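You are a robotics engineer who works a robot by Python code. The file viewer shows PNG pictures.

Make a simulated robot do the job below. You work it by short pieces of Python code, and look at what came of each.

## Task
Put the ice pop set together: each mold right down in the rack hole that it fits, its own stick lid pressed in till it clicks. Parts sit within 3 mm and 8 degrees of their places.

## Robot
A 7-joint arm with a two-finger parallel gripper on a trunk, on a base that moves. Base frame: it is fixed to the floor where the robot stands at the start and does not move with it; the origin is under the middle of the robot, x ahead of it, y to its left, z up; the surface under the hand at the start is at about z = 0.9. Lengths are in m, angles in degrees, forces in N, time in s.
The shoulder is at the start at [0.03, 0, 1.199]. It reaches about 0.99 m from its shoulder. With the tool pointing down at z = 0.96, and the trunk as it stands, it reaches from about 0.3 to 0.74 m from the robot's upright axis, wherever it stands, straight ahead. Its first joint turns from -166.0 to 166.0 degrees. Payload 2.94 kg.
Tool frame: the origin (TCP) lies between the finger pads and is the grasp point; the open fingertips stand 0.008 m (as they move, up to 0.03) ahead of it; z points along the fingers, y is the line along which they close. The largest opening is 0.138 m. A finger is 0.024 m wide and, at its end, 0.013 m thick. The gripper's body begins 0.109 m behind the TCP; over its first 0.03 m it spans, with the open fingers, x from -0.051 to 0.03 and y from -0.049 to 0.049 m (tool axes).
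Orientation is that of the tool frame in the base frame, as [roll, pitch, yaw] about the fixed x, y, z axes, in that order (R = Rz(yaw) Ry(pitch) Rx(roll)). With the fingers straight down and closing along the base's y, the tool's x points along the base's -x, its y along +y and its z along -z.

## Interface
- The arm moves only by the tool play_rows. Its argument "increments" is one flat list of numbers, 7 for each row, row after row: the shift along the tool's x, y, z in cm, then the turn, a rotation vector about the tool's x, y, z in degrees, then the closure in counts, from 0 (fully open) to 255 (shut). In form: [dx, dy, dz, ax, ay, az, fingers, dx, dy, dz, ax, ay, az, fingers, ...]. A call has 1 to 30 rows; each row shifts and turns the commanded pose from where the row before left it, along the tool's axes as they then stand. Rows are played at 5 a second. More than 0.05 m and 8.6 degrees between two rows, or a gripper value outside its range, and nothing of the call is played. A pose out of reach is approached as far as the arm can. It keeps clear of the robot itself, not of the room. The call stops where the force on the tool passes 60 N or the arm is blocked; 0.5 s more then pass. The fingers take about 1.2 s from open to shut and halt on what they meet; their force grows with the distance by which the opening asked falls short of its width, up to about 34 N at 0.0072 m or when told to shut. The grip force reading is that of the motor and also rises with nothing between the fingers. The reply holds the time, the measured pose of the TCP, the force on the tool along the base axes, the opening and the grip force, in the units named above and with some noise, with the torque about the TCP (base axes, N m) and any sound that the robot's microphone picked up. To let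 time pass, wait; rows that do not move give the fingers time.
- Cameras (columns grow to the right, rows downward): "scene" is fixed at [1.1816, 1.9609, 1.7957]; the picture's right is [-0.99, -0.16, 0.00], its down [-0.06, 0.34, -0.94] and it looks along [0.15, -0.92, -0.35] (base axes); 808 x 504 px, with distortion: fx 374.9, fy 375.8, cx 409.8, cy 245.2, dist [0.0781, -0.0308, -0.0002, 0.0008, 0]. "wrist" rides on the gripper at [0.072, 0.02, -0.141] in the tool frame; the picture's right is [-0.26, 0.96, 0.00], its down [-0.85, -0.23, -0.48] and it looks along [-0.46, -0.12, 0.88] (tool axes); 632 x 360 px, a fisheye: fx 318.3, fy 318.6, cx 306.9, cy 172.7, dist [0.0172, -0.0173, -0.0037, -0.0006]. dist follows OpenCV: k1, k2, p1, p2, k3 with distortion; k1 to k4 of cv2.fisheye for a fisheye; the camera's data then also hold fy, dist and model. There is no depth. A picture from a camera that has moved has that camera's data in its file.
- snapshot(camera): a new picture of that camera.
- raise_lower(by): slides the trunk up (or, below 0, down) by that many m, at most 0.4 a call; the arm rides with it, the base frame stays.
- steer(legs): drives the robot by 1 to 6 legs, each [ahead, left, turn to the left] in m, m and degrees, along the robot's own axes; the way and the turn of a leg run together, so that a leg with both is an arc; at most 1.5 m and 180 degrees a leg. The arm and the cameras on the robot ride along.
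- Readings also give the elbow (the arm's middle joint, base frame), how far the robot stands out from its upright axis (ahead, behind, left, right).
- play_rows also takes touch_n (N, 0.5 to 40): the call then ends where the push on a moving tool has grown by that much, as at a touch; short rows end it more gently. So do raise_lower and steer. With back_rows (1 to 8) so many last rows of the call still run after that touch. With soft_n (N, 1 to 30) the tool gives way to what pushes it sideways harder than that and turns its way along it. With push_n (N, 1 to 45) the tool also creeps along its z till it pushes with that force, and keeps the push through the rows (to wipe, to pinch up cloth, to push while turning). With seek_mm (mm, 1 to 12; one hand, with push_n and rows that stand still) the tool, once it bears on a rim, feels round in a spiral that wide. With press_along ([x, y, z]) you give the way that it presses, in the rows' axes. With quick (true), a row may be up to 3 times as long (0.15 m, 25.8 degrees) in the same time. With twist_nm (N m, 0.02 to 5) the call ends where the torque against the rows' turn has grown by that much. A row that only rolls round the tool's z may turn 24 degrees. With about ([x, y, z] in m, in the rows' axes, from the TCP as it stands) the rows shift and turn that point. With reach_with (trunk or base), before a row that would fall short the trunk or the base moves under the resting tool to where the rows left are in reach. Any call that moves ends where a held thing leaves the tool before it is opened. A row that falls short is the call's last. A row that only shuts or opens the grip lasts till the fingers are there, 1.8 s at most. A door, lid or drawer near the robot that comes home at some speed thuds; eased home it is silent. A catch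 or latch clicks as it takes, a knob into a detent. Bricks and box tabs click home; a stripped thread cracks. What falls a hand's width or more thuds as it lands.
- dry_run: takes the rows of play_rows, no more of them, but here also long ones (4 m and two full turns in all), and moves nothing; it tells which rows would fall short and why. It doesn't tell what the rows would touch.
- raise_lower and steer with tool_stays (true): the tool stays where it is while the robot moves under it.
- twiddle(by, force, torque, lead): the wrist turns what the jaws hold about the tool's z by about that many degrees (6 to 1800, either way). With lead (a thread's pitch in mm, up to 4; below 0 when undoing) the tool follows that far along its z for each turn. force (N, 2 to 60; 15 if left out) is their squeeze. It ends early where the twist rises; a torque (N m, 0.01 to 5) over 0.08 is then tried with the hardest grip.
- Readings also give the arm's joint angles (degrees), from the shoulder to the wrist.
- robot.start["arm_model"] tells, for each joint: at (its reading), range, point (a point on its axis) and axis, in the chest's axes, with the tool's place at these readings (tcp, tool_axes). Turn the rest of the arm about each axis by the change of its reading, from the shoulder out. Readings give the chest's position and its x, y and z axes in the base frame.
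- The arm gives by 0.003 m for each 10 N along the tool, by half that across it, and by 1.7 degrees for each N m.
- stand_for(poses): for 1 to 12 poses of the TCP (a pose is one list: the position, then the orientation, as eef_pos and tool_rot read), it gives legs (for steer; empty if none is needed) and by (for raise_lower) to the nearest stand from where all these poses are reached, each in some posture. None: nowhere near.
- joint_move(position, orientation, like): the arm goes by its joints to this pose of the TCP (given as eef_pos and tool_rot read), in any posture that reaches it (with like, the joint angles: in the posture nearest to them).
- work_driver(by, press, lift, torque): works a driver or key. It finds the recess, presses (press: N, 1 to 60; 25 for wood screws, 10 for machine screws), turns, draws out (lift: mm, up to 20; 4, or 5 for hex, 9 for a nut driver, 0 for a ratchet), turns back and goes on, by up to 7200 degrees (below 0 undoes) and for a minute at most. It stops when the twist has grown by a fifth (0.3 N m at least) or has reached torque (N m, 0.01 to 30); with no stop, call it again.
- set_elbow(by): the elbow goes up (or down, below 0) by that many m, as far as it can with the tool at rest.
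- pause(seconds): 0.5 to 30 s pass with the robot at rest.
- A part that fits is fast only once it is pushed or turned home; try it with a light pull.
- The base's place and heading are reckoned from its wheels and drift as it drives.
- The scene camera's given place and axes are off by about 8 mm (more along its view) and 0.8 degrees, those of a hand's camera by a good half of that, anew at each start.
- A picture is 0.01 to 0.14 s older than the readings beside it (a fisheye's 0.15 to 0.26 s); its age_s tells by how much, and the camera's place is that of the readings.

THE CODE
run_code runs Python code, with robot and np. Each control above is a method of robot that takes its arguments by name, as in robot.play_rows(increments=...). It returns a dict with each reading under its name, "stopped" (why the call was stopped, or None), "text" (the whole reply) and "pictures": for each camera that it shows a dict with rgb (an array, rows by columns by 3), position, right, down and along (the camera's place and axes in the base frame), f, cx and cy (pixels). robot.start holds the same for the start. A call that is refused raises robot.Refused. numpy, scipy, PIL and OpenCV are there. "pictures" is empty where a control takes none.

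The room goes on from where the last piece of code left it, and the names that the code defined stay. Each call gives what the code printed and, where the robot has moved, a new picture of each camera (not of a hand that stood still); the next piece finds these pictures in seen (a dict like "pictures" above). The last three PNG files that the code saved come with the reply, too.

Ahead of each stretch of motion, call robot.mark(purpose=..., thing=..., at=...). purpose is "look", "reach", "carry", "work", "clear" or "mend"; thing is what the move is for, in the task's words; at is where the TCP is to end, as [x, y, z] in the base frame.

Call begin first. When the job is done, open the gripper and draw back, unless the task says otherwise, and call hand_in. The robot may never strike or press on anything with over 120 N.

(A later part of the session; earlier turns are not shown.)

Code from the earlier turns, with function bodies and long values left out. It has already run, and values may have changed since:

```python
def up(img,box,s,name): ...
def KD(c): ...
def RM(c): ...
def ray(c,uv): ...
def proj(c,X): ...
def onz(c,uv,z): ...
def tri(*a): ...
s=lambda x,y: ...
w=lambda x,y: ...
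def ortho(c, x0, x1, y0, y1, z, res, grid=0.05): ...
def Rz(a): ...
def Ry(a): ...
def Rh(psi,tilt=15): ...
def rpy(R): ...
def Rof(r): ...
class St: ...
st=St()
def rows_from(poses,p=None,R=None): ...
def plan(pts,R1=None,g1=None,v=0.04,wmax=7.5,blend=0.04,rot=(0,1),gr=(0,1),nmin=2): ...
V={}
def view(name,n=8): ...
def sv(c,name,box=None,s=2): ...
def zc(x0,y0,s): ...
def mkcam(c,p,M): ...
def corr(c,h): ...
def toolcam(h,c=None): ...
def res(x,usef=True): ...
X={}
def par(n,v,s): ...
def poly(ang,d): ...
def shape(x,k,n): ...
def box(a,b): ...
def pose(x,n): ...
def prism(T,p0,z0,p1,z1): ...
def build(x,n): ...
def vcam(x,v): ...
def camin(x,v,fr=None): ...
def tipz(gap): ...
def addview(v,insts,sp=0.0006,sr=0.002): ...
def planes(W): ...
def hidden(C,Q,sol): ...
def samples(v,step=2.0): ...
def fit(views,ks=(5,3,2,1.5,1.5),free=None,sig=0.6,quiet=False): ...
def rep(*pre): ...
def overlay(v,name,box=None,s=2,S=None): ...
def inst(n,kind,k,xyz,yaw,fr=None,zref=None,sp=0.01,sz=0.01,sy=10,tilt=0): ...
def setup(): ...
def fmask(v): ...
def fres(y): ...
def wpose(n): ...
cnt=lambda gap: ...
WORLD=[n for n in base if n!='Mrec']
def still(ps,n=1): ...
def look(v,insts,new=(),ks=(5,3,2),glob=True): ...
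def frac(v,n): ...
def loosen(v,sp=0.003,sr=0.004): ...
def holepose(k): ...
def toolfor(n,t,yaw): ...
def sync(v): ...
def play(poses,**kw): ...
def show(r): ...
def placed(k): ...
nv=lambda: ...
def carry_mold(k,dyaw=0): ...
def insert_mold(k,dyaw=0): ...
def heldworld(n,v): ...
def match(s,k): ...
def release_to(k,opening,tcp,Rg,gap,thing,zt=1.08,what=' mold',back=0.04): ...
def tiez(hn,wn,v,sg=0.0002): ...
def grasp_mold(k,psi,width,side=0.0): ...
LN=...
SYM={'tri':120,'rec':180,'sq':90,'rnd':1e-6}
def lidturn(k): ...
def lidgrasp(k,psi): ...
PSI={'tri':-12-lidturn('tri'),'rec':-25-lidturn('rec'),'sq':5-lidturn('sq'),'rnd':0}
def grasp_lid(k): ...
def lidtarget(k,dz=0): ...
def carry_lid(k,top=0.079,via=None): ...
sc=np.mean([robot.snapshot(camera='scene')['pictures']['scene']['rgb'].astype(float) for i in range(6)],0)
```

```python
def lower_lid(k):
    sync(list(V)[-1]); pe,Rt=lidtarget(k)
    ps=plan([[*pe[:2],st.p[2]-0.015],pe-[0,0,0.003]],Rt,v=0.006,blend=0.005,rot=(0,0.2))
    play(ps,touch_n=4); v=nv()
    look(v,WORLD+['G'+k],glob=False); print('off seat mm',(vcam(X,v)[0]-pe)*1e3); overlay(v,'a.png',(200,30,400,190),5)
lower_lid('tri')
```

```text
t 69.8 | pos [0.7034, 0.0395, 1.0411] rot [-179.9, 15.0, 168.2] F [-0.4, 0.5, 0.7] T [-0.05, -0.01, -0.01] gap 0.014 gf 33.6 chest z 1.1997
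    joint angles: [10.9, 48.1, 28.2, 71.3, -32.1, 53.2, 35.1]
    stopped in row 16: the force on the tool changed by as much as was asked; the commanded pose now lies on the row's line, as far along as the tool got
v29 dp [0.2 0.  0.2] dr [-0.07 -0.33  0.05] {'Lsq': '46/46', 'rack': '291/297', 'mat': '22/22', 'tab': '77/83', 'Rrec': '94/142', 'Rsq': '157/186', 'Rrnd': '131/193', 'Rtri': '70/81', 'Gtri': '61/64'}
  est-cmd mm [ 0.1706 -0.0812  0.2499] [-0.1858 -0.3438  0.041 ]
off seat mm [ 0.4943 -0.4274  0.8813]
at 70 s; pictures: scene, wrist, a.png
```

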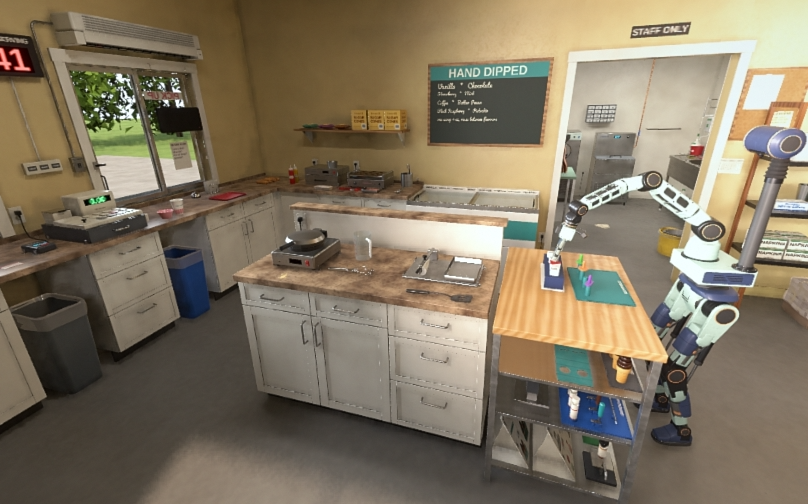

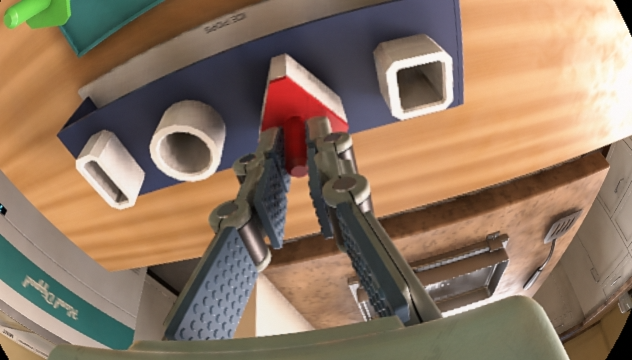

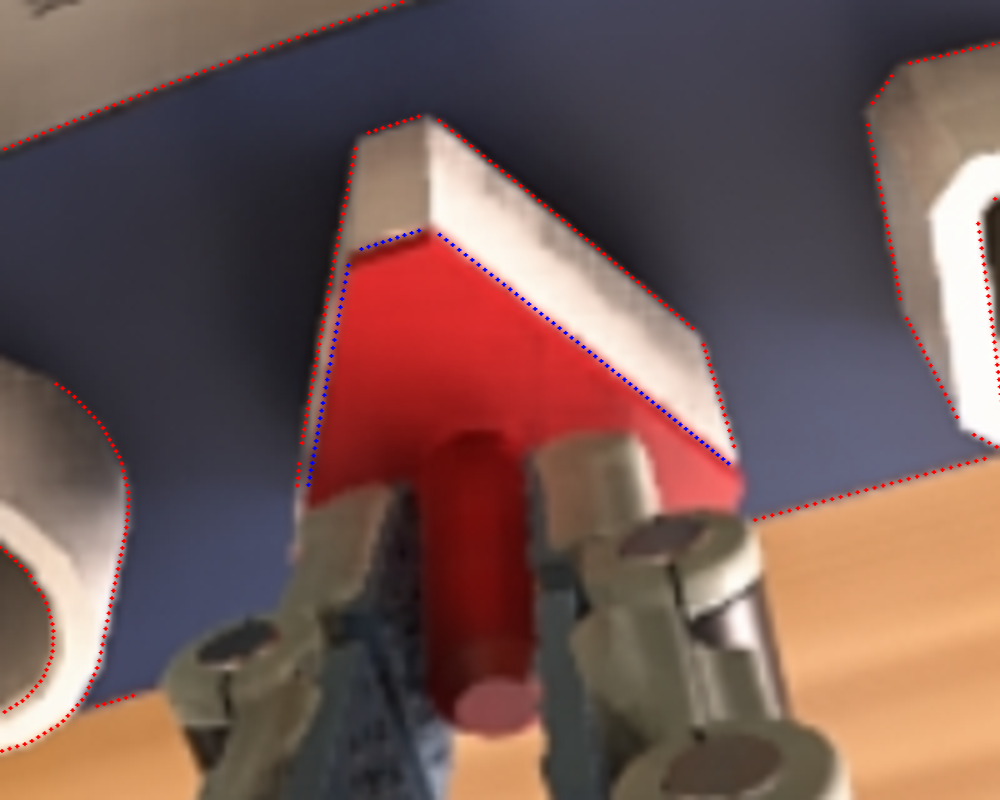

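```python
def press_lid(k,f=20,n=4):
    pe,_=lidtarget(k); robot.mark(purpose='work',thing=LN[k],at=list(pe))
    d=st.R.T@np.array([0,0,-1.]); d=0.65*d+0.35*np.array([0,0,1.]); d/=np.linalg.norm(d)
    r=play([(st.p,st.R,255)]*n,push_n=f,press_along=[float(q) for q in d]); return r
r=press_lid('tri'); print([k for k in r])
v=nv(); look(v,WORLD+['Gtri'],glob=False); print('off seat mm',(vcam(X,v)[0]-lidtarget('tri')[0])*1e3); overlay(v,'a.png',(200,30,400,190),5)
```

```text
t 70.8 | pos [0.7041, 0.0383, 1.0404] rot [179.9, 15.3, 168.3] F [-3.4, 0.9, 18.3] T [-0.02, 0.09, -0.05] gap 0.014 gf 34.3 chest z 1.1998
    mean force: [-2.51, 0.85, 11.38]
    joint angles: [10.8, 48.4, 27.9, 71.4, -32.2, 52.6, 35.1]
    heard: snap
['stopped', 'text', 'clock', 'eef_pos', 'tool_rot', 'contact_force', 'mean force', 'wrist_torque', 'finger_gap', 'finger_force', 'joint angles', 'elbow', "joints allow a turn about the tool's z of", 'trunk travel left (down, up)', 'robot x, y, heading', 'stands out', 'chest position', 'chest axes', 'heard', 'pictures']
v30 dp [-1.   0.4 -0.2] dr [-0.13 -0.27 -0.09] {'Lsq': '45/45', 'rack': '290/296', 'mat': '18/22', 'tab': '79/83', 'Rrec': '95/145', 'Rsq': '160/186', 'Rrnd': '136/193', 'Rtri': '42/81', 'Gtri': '10/10'}
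  est-cmd mm [-0.79    1.1675 -0.3224] [-0.1185 -0.6873  0.0665]
off seat mm [ 0.2337 -0.3787 -0.391 ]
at 71 s; pictures: scene, wrist, a.png
```

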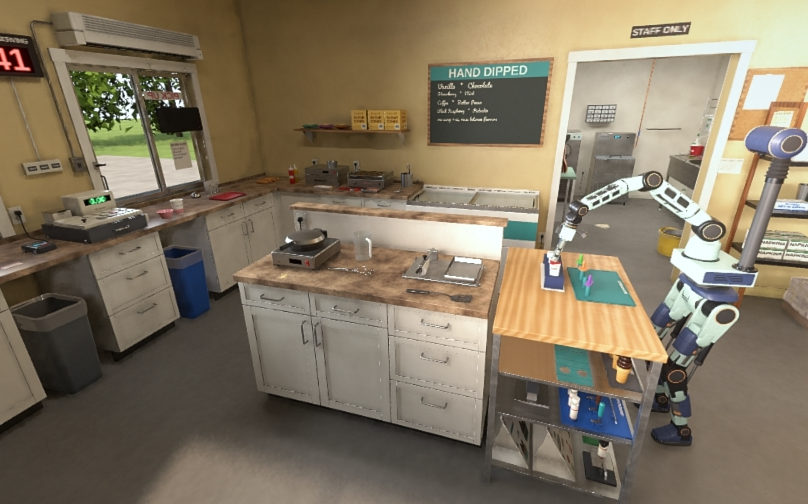

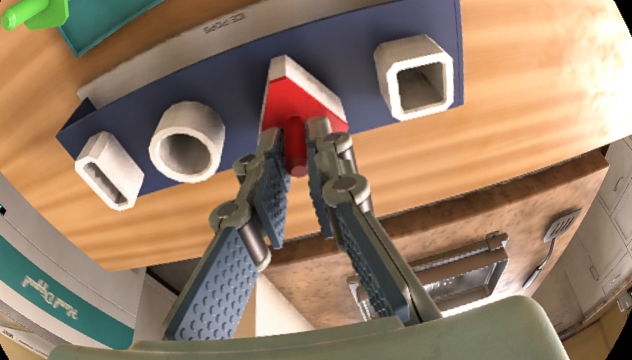

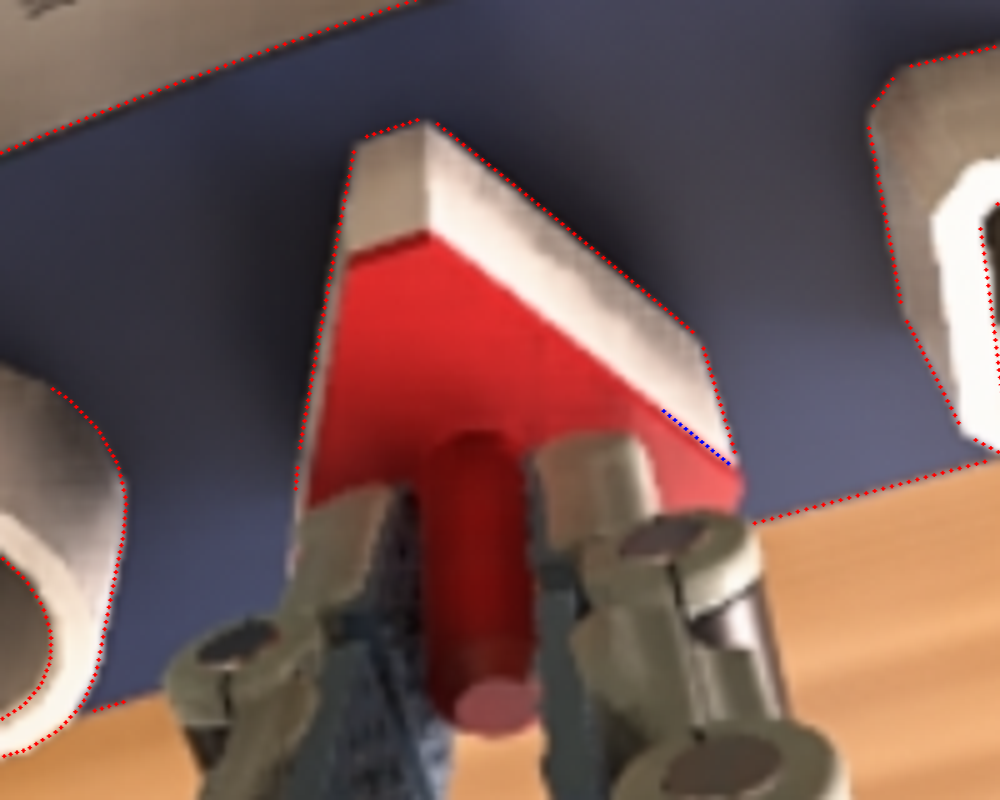

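```python
def pull_lid(k):
    F=np.array(st.last['contact_force']); z=st.R[:,2]; un=(F@z)*z*0.0003+(F-(F@z)*z)*0.00015
    p0=st.p.copy(); robot.mark(purpose='work',thing=LN[k],at=list(p0+[0,0,0.005]))
    play([(p0+un,st.R,255)]); st.p=p0
    play(still([(p0+[0,0,0.0025],st.R,255),(p0+[0,0,0.005],st.R,255)],2),touch_n=3)
    v=nv(); look(v,[n for n in WORLD if n!='R'+k]+['G'+k],glob=False); up_=vcam(X,v)[0]-lidtarget(k)[0]; print('above seat mm',up_*1e3)
    a,b=[np.clip(V[q]['rgb'],0,255).astype(np.uint8)[30:190,235:365] for q in list(V)[-2:]]; sv(np.hstack([a,b]),'a.png',None,5)
pull_lid('tri')
```

```text
t 71.4 | pos [0.7044, 0.0383, 1.0404] rot [-180.0, 15.2, 168.3] F [-2.3, 1.2, 9.9] T [0.0, -0.08, 0.0] gap 0.014 gf 33.6 chest z 1.2005
    joint angles: [10.8, 48.2, 27.9, 71.6, -32.0, 52.6, 35.1]
t 72.4 | pos [0.7039, 0.0376, 1.0402] rot [-180.0, 15.2, 168.3] F [0.9, 0.4, 2.5] T [0.02, -0.09, 0.0] gap 0.014 gf 34.4 chest z 1.1997
    mean force: [0.8, 0.9, 1.79]
    joint angles: [11.0, 47.9, 27.9, 71.9, -31.9, 52.6, 35.0]
v31 dp [-0.5  1.1 -0. ] dr [ 0.04 -0.32 -0.06] {'Lsq': '47/47', 'rack': '289/338', 'mat': '21/22', 'tab': '78/83', 'Rrec': '101/147', 'Rsq': '161/186', 'Rrnd': '133/193', 'Gtri': '64/64'}
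  est-cmd mm [-0.9097  0.4582 -5.2492] [-0.0475 -0.5383  0.0504]
above seat mm [ 0.1141 -1.0881 -0.3178]
at 72 s; pictures: scene, wrist, a.png
```

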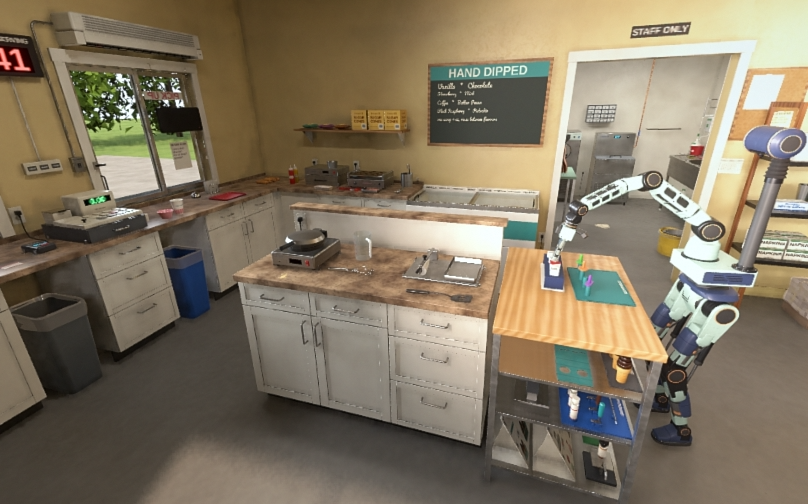

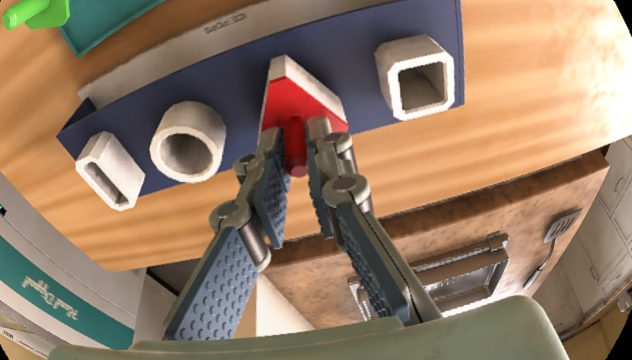

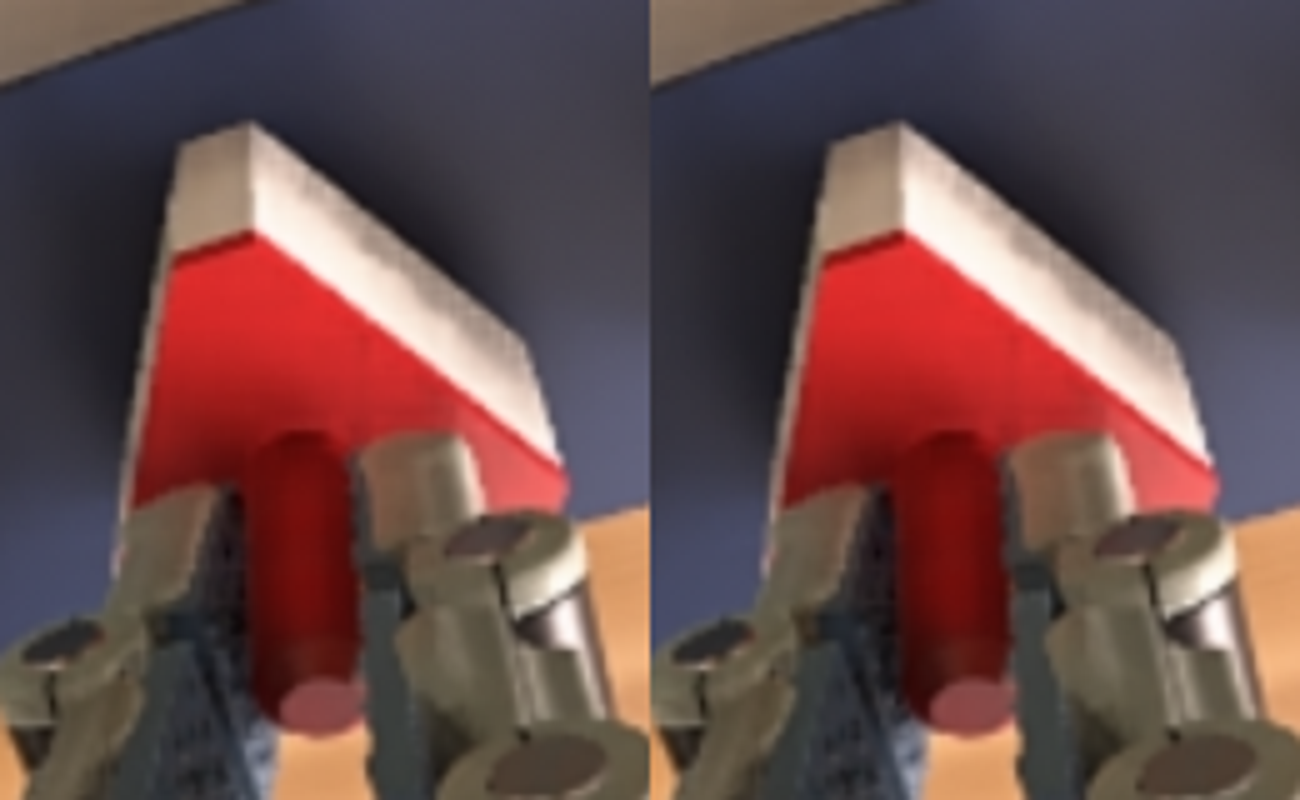

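```python
def pull_check(k,dz):
    p0=st.p.copy()
    n=int(np.ceil(dz/0.005)); play(still([(p0+[0,0,dz*(i+1)/n],st.R,255) for i in range(n)],2),**({'touch_n':6} if dz<0.008 else {}))
    v=nv(); look(v,[n for n in WORLD if n!='R'+k]+['G'+k],glob=False); up_=vcam(X,v)[0]-lidtarget(k)[0]; print('above seat mm',up_*1e3)
    a,b=[np.clip(V[q]['rgb'],0,255).astype(np.uint8)[30:190,235:365] for q in list(V)[-2:]]; sv(np.hstack([a,b]),'a.png',None,5)
sync('v31'); pull_check('tri',0.006)
```

```text
t 73.4 | pos [0.704, 0.0379, 1.0459] rot [-179.9, 15.1, 168.2] F [-0.3, -1.3, -1.0] T [-0.01, -0.01, 0.0] gap 0.014 gf 34.0 chest z 1.1998
    mean force: [0.31, -0.35, -0.25]
    joint angles: [10.9, 47.7, 28.0, 71.2, -31.6, 53.6, 34.7]
v32 dp [-0.2  0.5  0.1] dr [-0.04 -0.22 -0.09] {'Lsq': '42/42', 'rack': '311/334', 'mat': '21/21', 'tab': '76/83', 'Rrec': '95/142', 'Rsq': '163/182', 'Rrnd': '127/191', 'Gtri': '64/64'}
  est-cmd mm [-0.1002  0.0136 -0.502 ] [-0.1282 -0.293  -0.012 ]
above seat mm [ 0.0138 -1.0745  5.1802]
at 73 s; pictures: scene, wrist, a.png
```

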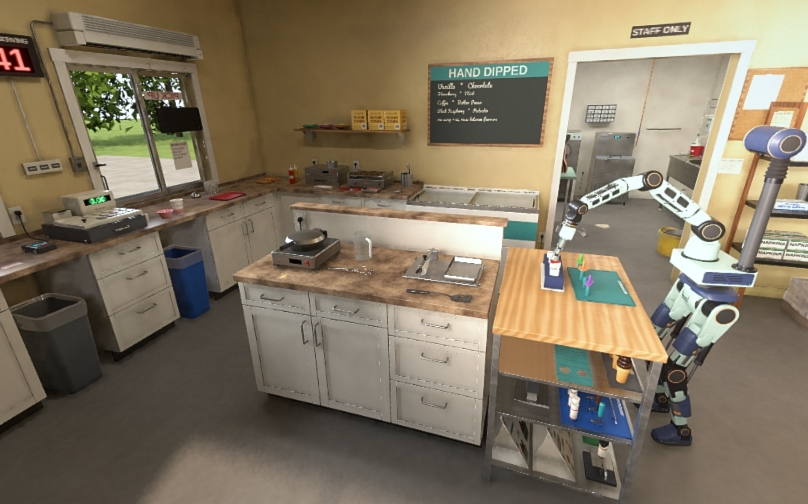

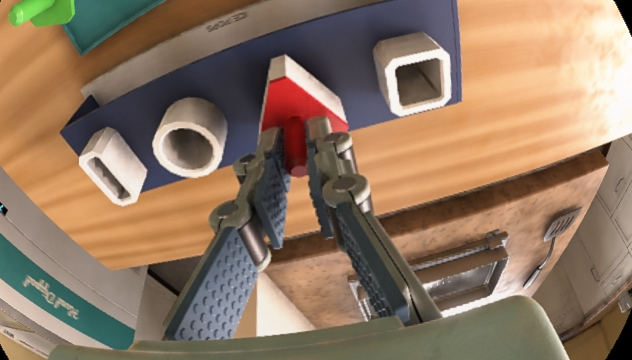

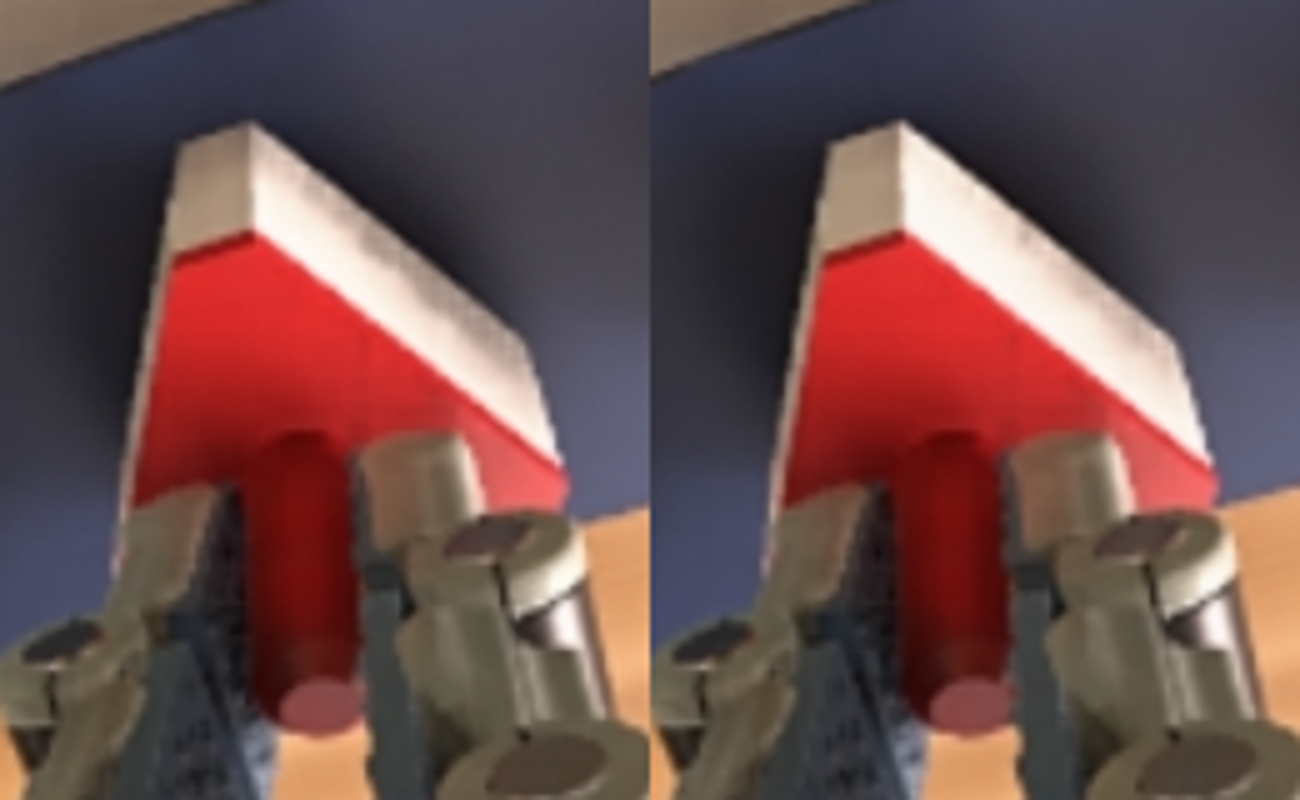

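```python
def set_back(k):
    sync(list(V)[-1]); pe,_=lidtarget(k); robot.mark(purpose='work',thing=LN[k],at=list(pe))
    play(plan([pe-[0,0,0.001]],v=0.004)); t,yw=wpose('R'+k)
    inst('D'+k,'lid',k,t+[0,0,X['lt']+0.0003],yw,sp=0.002,sz=0.002,sy=2,tilt=1); WORLD.append('D'+k)
    inst('F'+k,'mold',k,t,yw,sp=0.001,sz=0.002,sy=2,tilt=1); WORLD.remove('R'+k); WORLD.append('F'+k)
def release_to(k,opening,tcp,Rg,gap,thing,zt=1.10,back=0.045):
    robot.mark(purpose='clear',thing=LN[k],at=[*st.p[:2],zt])
    play([(st.p,st.R,cnt(opening))])
    ps=still(plan([[*st.p[:2],zt],tcp+(zt-tcp[2])/Rg[2,2]*Rg[:,2],tcp-back*Rg[:,2]],Rg,cnt(gap),blend=[0.035,0.04],rot=(0.2,0.95),gr=(0.0,0.3)),2)
    d=robot.dry_run(increments=rows_from(ps))['text']; print(len(ps),d)
    if 'every row' not in d: return
    robot.mark(purpose='reach',thing=thing,at=list(tcp))
    play(ps); v=nv(); look(v,WORLD); overlay(v,'a.png')
set_back('tri')
release_to('tri',0.036,*lidgrasp('rec',PSI['rec']),0.05,LN['rec']); rep('Lrec','Dtri','Ftri','rack')
```

```text
t 74.2 | pos [0.7044, 0.0404, 1.04] rot [-179.9, 15.2, 168.2] F [0.2, -0.5, 2.3] T [0.02, -0.05, 0.0] gap 0.014 gf 34.2 chest z 1.1998
    joint angles: [10.7, 48.0, 27.7, 71.7, -31.8, 52.8, 35.0]
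t 75.0 | pos [0.7032, 0.0383, 1.0389] rot [180.0, 15.2, 168.2] F [0.8, 0.0, -0.6] T [0.02, -0.01, 0.0] gap 0.0364 gf 0.1 chest z 1.1998
    mean force: [0.04, -0.05, 0.58]
    joint angles: [10.7, 48.0, 27.7, 71.9, -31.8, 52.6, 35.1]
14 every row is in reach
t 77.9 | pos [0.5673, 0.1948, 1.0504] rot [180.0, 15.0, -137.2] F [0.4, 0.3, 0.3] T [-0.02, -0.02, -0.01] gap 0.0505 gf 0.0 chest z 1.2001
    mean force: [0.46, 0.08, -0.14]
    joint angles: [17.0, 38.0, 47.1, 97.6, -31.2, 43.6, -2.1]
v33 dp [-0.3  1.1  0.5] dr [-0.03  0.03  0.03] {'Lrec': '89/100', 'Lrnd': '54/55', 'rack': '109/112', 'mat': '54/54', 'tab': '97/97', 'Rsq': '85/125', 'Rrnd': '31/52', 'Dtri': '90/91', 'Ftri': '69/83'}
  est-cmd mm [ 0.4883  1.493  -1.0287] [-0.0274 -0.0535  0.0414]
Lrec .x=577.62(0.22) .y=204.86(0.22) .z=0.18(0.07) .yaw=58.69(0.13)
Dtri .x=706.44(1.08) .y=39.16(0.56) .z=1002.87(1.03) .yaw=-9.43(0.51) .rx=-0.04(0.39) .ry=0.27(0.41)
Ftri .x=706.29(0.71) .y=39.40(0.40) .z=998.67(0.95) .yaw=-9.22(0.42) .rx=-0.22(0.54) .ry=-0.14(0.58)
rack .x=699.98(0.23) .y=0.78(0.23) .z=968.86(0.75) .yaw=-9.33(0.04) .a=44.94(0.05) .b=160.25(0.13) .t=4.87(0.09)
at 78 s; pictures: scene, wrist, a.png
```

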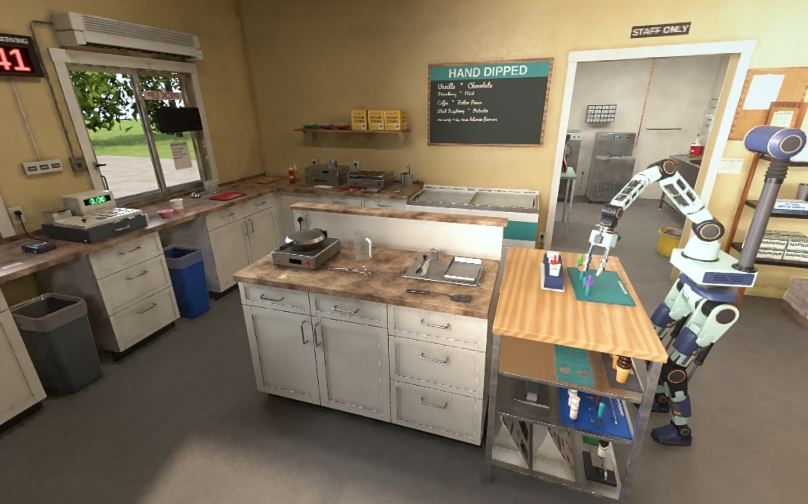

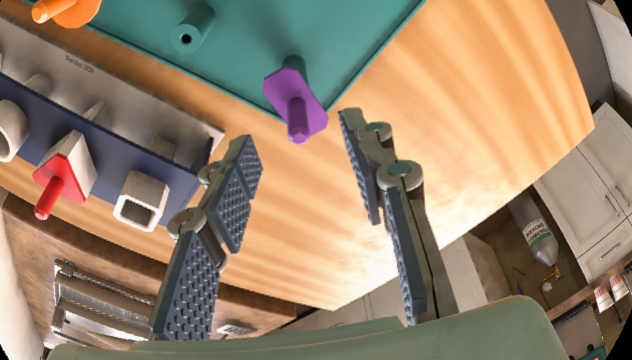

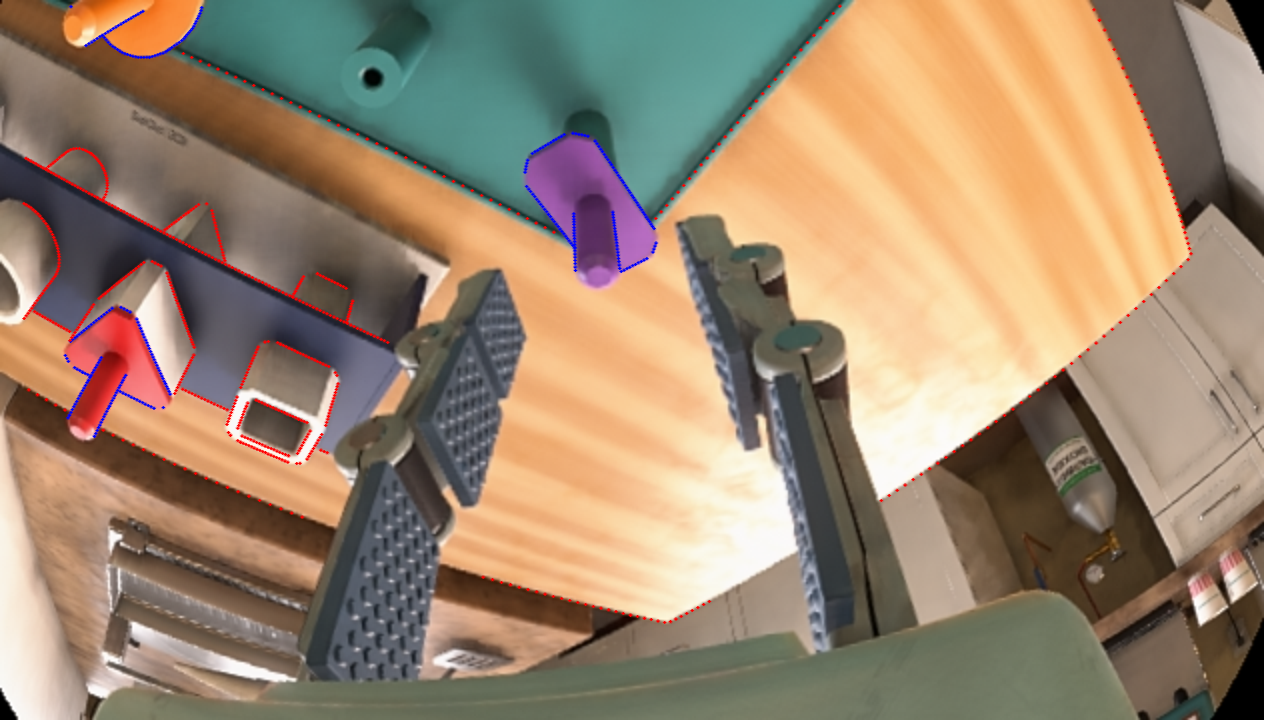

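```python
if grasp_lid('rec'): carry_lid('rec')
```

```text
t 79.4 | pos [0.5772, 0.2017, 1.0092] rot [179.9, 15.1, -137.1] F [-0.4, -0.5, -0.2] T [-0.02, 0.01, -0.01] gap 0.0365 gf 0.0 chest z 1.2001
    joint angles: [13.6, 42.3, 43.2, 96.9, -34.1, 39.7, -0.4]
t 80.3 | pos [0.5771, 0.2021, 1.0091] rot [179.9, 15.1, -137.1] F [-0.9, 1.0, 0.4] T [0.01, 0.02, -0.01] gap 0.0135 gf 33.8 chest z 1.2001
    mean force: [-0.12, 0.05, -0.01]
    joint angles: [13.6, 42.3, 43.2, 96.9, -34.1, 39.7, -0.4]
v35 dp [ 0.  -0.9  0.9] dr [ 0.11 -0.01 -0.04] {'Lrnd': '53/53', 'rack': '111/121', 'mat': '58/58', 'tab': '66/89', 'Rsq': '97/146', 'Rrnd': '2/23', 'Dtri': '78/85', 'Ftri': '44/67', 'Grec': '42/43'}
  est-cmd mm [ 0.7483 -1.3898  0.4686] [ 0.2231 -0.0078  0.047 ]
Grec .x=3.92(0.26) .y=0.85(0.27) .z=-36.33(0.78) .yaw=15.38(0.77) .rx=-0.14(0.66) .ry=0.05(0.67)
(array([0.5785, 0.2044, 0.9731]), array([-0.0876,  0.0394, 58.1761])) (array([0.5776, 0.2049, 0.973 ]), np.float64(58.69740370594285))
[ 0.6773 -0.1137  1.1185] [179.8529  15.0528 155.1482] 18 every row is in reach
t 84.1 | pos [0.6777, -0.1129, 1.1207] rot [180.0, 15.2, 155.2] F [-0.1, 0.8, 0.0] T [0.0, 0.02, -0.03] gap 0.0135 gf 34.1 chest z 1.2
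    mean force: [0.41, -0.32, 0.1]
    joint angles: [24.6, 40.3, 27.9, 71.3, -26.6, 59.5, 31.2]
v36 dp [-0.4 -0.9 -0.3] dr [ 0.12  0.06 -0.02] {'rack': '144/146', 'tab': '85/85', 'Rrec': '96/120', 'Rrnd': '89/128', 'Dtri': '22/25', 'Ftri': '7/7', 'Grec': '39/44'}
  est-cmd mm [0.397  0.1772 1.8153] [-0.0409 -0.0005 -0.0168]
Grec .x=3.90(0.25) .y=0.91(0.24) .z=-36.32(0.76) .yaw=15.63(0.59) .rx=-0.12(0.63) .ry=0.15(0.65)
Rrec .x=681.39(0.26) .y=-114.44(0.26) .z=998.86(0.73) .yaw=-9.41(0.15) .rx=-0.35(0.16) .ry=0.02(0.14)
off mm [ 0.3845  0.1112 80.7975]
at 84 s; pictures: scene, wrist, b.png, a.png
```

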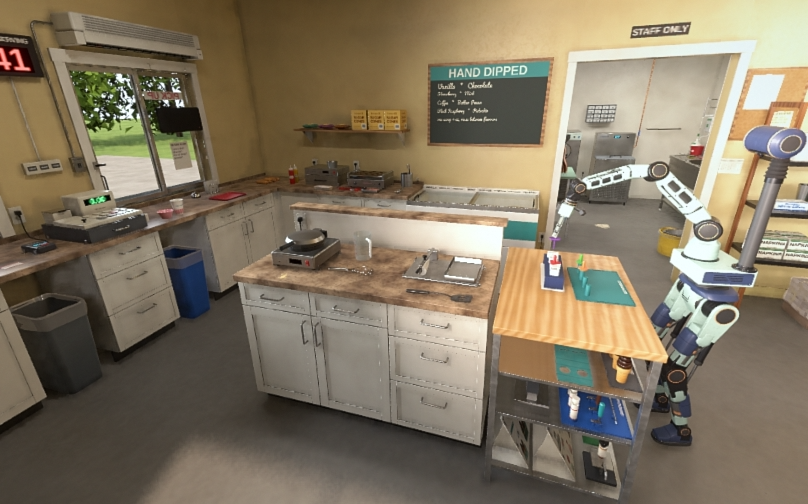

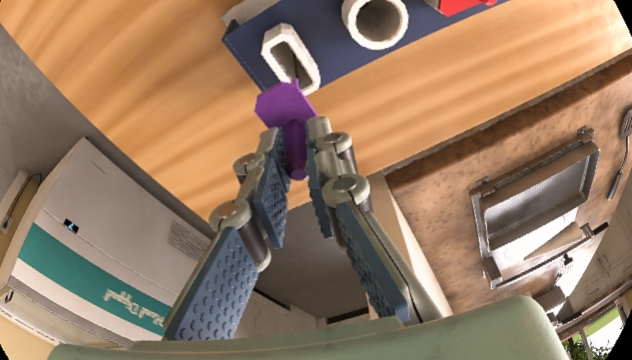

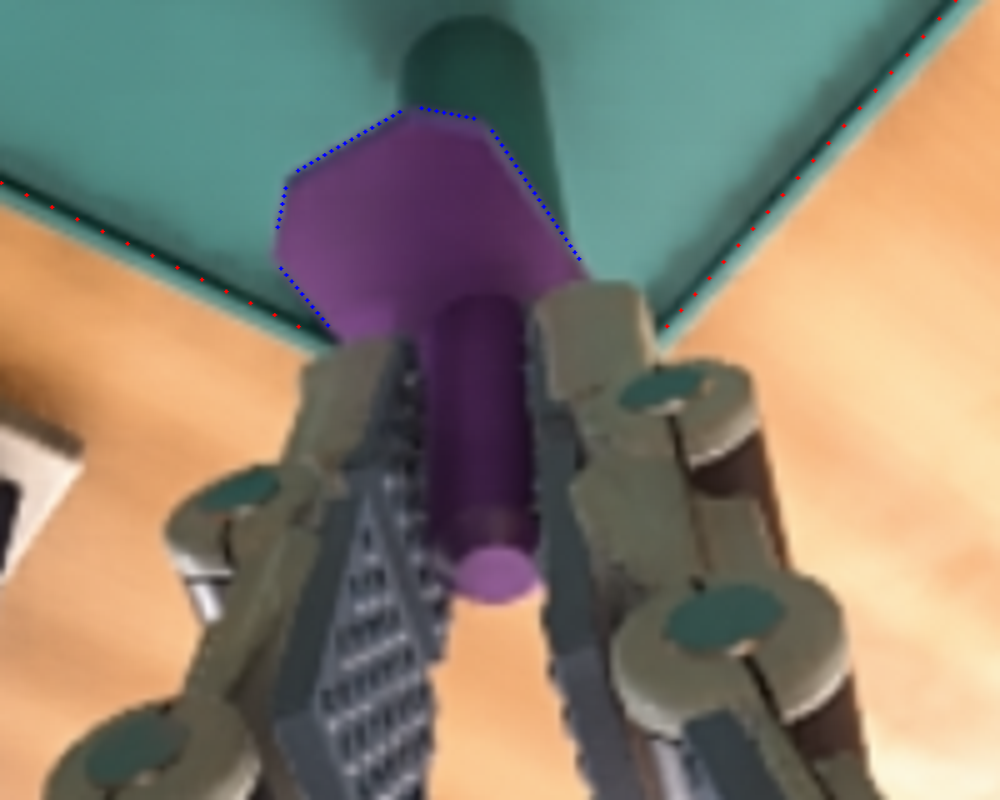

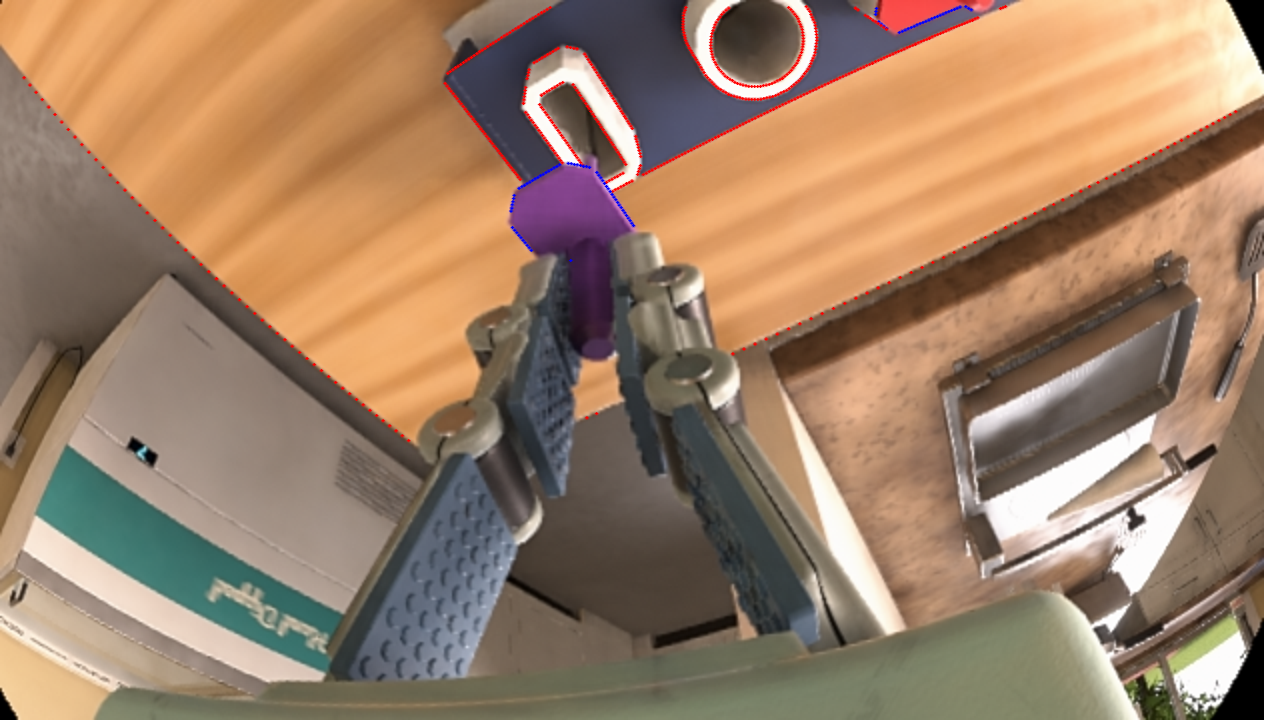

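```python
def seat_lid(k):
    lower_lid(k); off=vcam(X,list(V)[-1])[0]-lidtarget(k)[0]
    if off[2]>0.003 or np.hypot(*off[:2])>0.002: print('not near home'); return None
    r=press_lid(k); v=nv(); look(v,WORLD+['G'+k],glob=False); loosen(v,0.001,0.004); print('off seat mm',(vcam(X,v)[0]-lidtarget(k)[0])*1e3); overlay(v,'a.png',(200,30,400,190),4)
    return r.get('heard')
print(seat_lid('rec'))
```

```text
t 88.3 | pos [0.677, -0.1134, 1.0406] rot [180.0, 15.2, 155.2] F [0.0, 0.7, 1.3] T [-0.02, 0.0, 0.0] gap 0.0135 gf 34.3 chest z 1.1999
    joint angles: [23.2, 44.3, 24.5, 77.4, -28.6, 49.3, 34.1]
    stopped in row 16: the force on the tool changed by as much as was asked; the commanded pose now lies on the row's line, as far along as the tool got
v37 dp [-0.1  0.8 -0.1] dr [-0.19 -0.18 -0.12] {'rack': '154/161', 'tab': '61/73', 'Rrec': '21/54', 'Rsq': '33/37', 'Rrnd': '183/245', 'Dtri': '106/107', 'Ftri': '29/29', 'Grec': '34/44'}
  est-cmd mm [-0.6062  0.5531 -0.2867] [-0.2725 -0.1485  0.2029]
off seat mm [-0.9617  0.802   0.8436]
t 89.3 | pos [0.6776, -0.114, 1.0391] rot [-179.9, 15.5, 155.3] F [-4.7, 1.4, 18.8] T [-0.09, 0.16, -0.02] gap 0.0135 gf 33.6 chest z 1.2001
    mean force: [-1.99, 0.18, 11.95]
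    joint angles: [22.9, 44.8, 24.1, 77.1, -28.8, 49.0, 34.3]
    heard: snap
v38 dp [-0.5  0.5 -0.3] dr [-0.2  -0.14 -0.07] {'rack': '152/161', 'tab': '57/73', 'Rrec': '23/54', 'Rsq': '33/37', 'Rrnd': '175/247', 'Dtri': '108/109', 'Ftri': '29/29', 'Grec': '23/43'}
  est-cmd mm [-1.0399  1.2444 -0.1364] [-0.496  -0.3687  0.2016]
off seat mm [-0.7954  0.8932 -0.5062]
snap
at 89 s; pictures: scene, wrist, a.png
```

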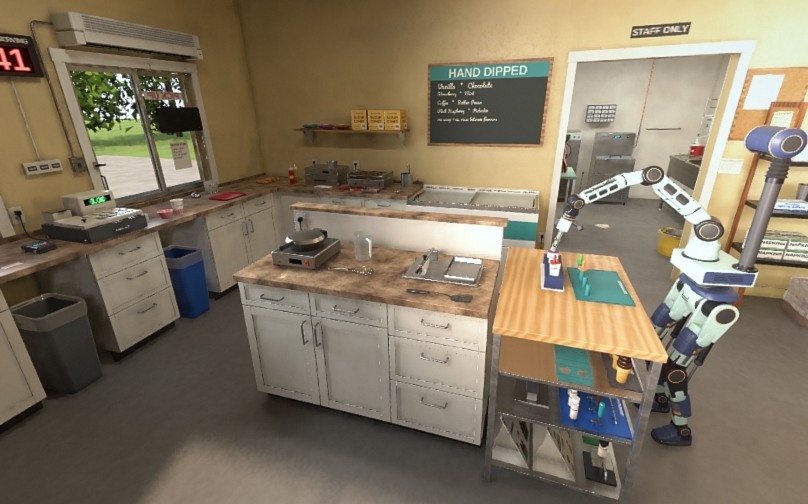

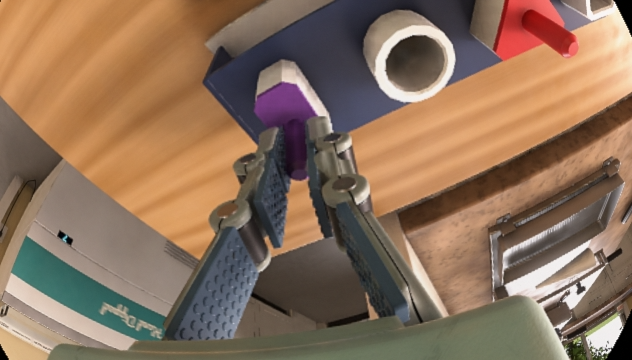

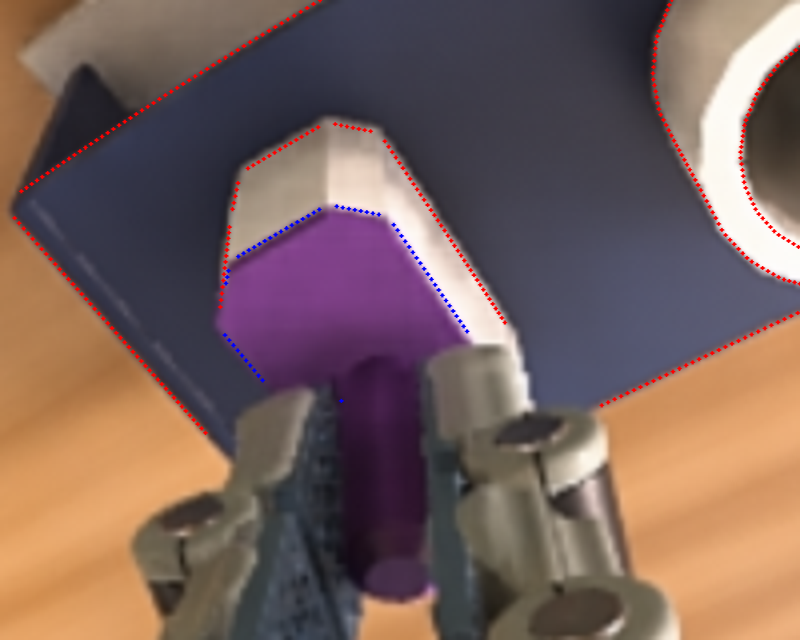

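```python
for v_ in('v29','v30'): V[v_]['insts'].remove('Rtri')
def pull_lid(k):
    for v_ in list(V)[-2:]: V[v_]['insts'].remove('R'+k)
    sync(list(V)[-1]); F=st.last['contact_force'][2]; d=0.65*np.array([0,0,1.])-0.35*st.R[:,2]; d/=np.linalg.norm(d)
    p0=st.p.copy(); robot.mark(purpose='work',thing=LN[k],at=list(p0+[0,0,0.005]))
    st.p=p0-d*F*0.0006
    play(still(plan([p0,p0+[0,0,0.005]],v=0.007,blend=0.002),2))
    v=nv(); look(v,[n for n in WORLD if n!='R'+k]+['G'+k],glob=False); up_=vcam(X,v)[0]-lidtarget(k)[0]; print('above seat mm',up_*1e3)
    a,b=[np.clip(V[q]['rgb'],0,255).astype(np.uint8)[30:190,235:365] for q in list(V)[-2:]]; sv(np.hstack([a,b]),'a.png',None,4)
pull_lid('rec')
```

```text
t 90.6 | pos [0.6765, -0.1126, 1.0438] rot [-180.0, 15.2, 155.3] F [0.6, -0.9, 0.4] T [-0.01, -0.01, 0.02] gap 0.0135 gf 33.7 chest z 1.2004
    mean force: [0.45, -0.71, -0.37]
    joint angles: [23.1, 44.1, 24.3, 77.1, -28.2, 49.7, 33.7]
v39 dp [ 0.4  0.4 -0.2] dr [-0.17 -0.26 -0.11] {'rack': '156/207', 'tab': '62/75', 'Rsq': '31/35', 'Rrnd': '180/244', 'Dtri': '103/103', 'Ftri': '28/28', 'Grec': '19/44'}
  est-cmd mm [ 0.1072  0.0794 -0.5774] [-0.2622 -0.1883  0.2441]
above seat mm [-0.6882  0.9726  3.9164]
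at 91 s; pictures: scene, wrist, a.png
```

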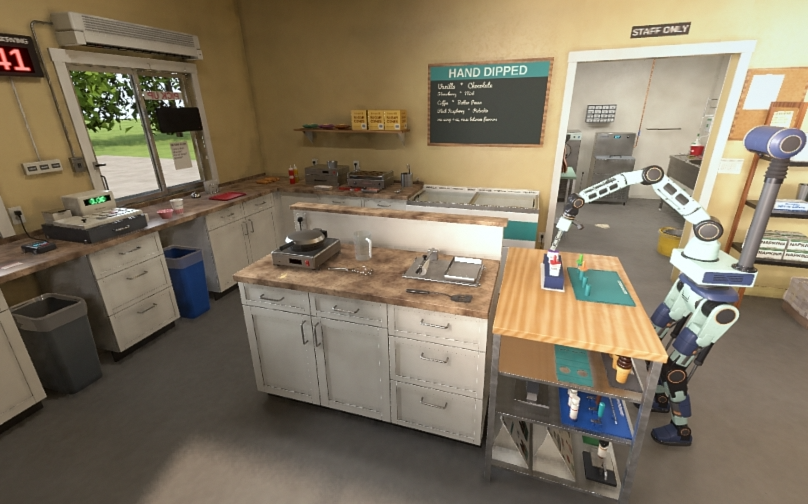

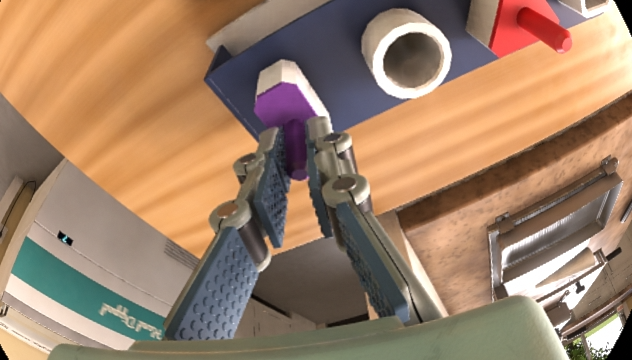

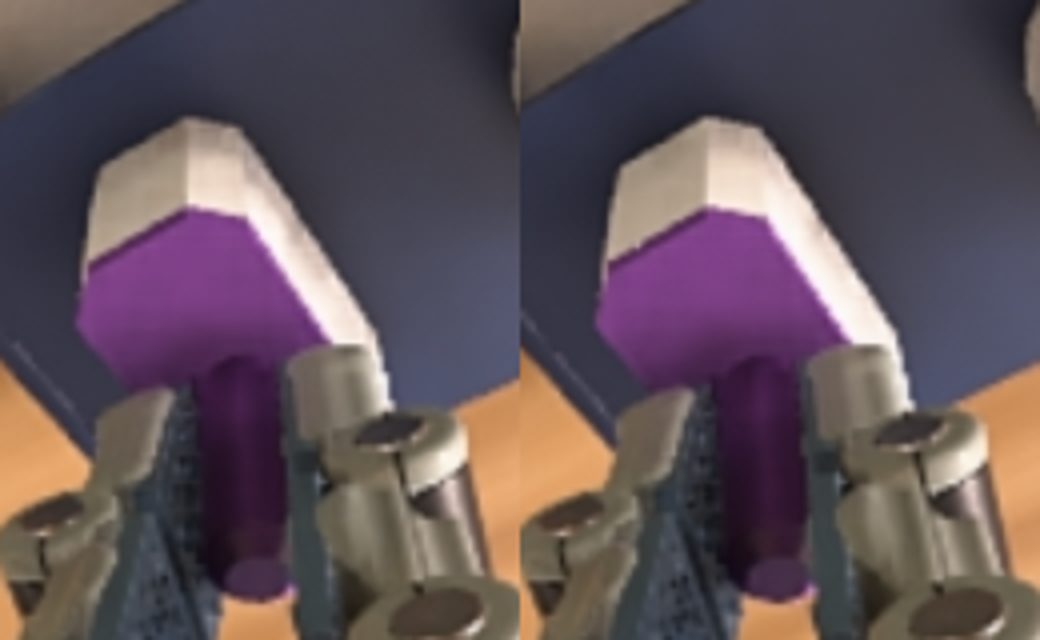

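```python
set_back('rec')
release_to('rec',0.036,*lidgrasp('sq',PSI['sq']),0.05,LN['sq']); rep('Lsq','Drec','Frec','rack')
```

```text
t 91.3 | pos [0.6783, -0.1148, 1.039] rot [179.9, 15.1, 155.2] F [0.1, -0.4, 0.2] T [-0.01, -0.01, -0.05] gap 0.0135 gf 34.3 chest z 1.2005
    joint angles: [23.1, 44.4, 24.2, 77.1, -28.2, 49.3, 33.7]
t 92.1 | pos [0.6782, -0.1149, 1.0391] rot [179.9, 15.1, 155.2] F [-0.5, -0.2, 0.1] T [-0.01, 0.02, 0.0] gap 0.0364 gf 0.1 chest z 1.2005
    mean force: [-0.16, -0.07, -0.22]
    joint angles: [23.1, 44.5, 24.2, 77.1, -28.2, 49.3, 33.7]
11 every row is in reach
t 94.4 | pos [0.5346, -0.0589, 1.0517] rot [179.7, 15.0, 158.7] F [0.6, 0.5, 0.0] T [-0.02, 0.0, 0.01] gap 0.0489 gf 0.2 chest z 1.2009
    mean force: [0.12, 0.05, -0.45]
    joint angles: [27.4, 22.7, 27.5, 112.0, -25.7, 35.6, 37.5]
v40 dp [-0.3  1.3 -0. ] dr [-0.14 -0.01 -0.1 ] {'Lrnd': '86/126', 'Lsq': '76/98', 'rack': '160/196', 'mat': '31/61', 'tab': '73/75', 'Rsq': '74/112', 'Rrnd': '28/55', 'Dtri': '83/89', 'Ftri': '51/76', 'Drec': '58/66', 'Frec': '17/30'}
  est-cmd mm [ 0.5276  1.0341 -0.7224] [ 0.1215 -0.0711 -0.3228]
Lsq .x=547.48(0.21) .y=-63.44(0.21) .z=-0.17(0.07) .yaw=53.25(0.23)
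Drec .x=681.28(1.27) .y=-114.95(0.70) .z=1002.67(1.08) .yaw=-9.27(0.86) .rx=-0.17(0.44) .ry=0.13(0.50)
Frec .x=681.21(0.86) .y=-114.78(0.58) .z=998.88(1.85) .yaw=-9.49(0.78) .rx=-0.08(0.52) .ry=0.01(0.96)
rack .x=699.94(0.21) .y=0.75(0.21) .z=968.82(0.70) .yaw=-9.32(0.04) .a=44.96(0.04) .b=160.35(0.11) .t=4.89(0.08)
at 94 s; pictures: scene, wrist, a.png
```

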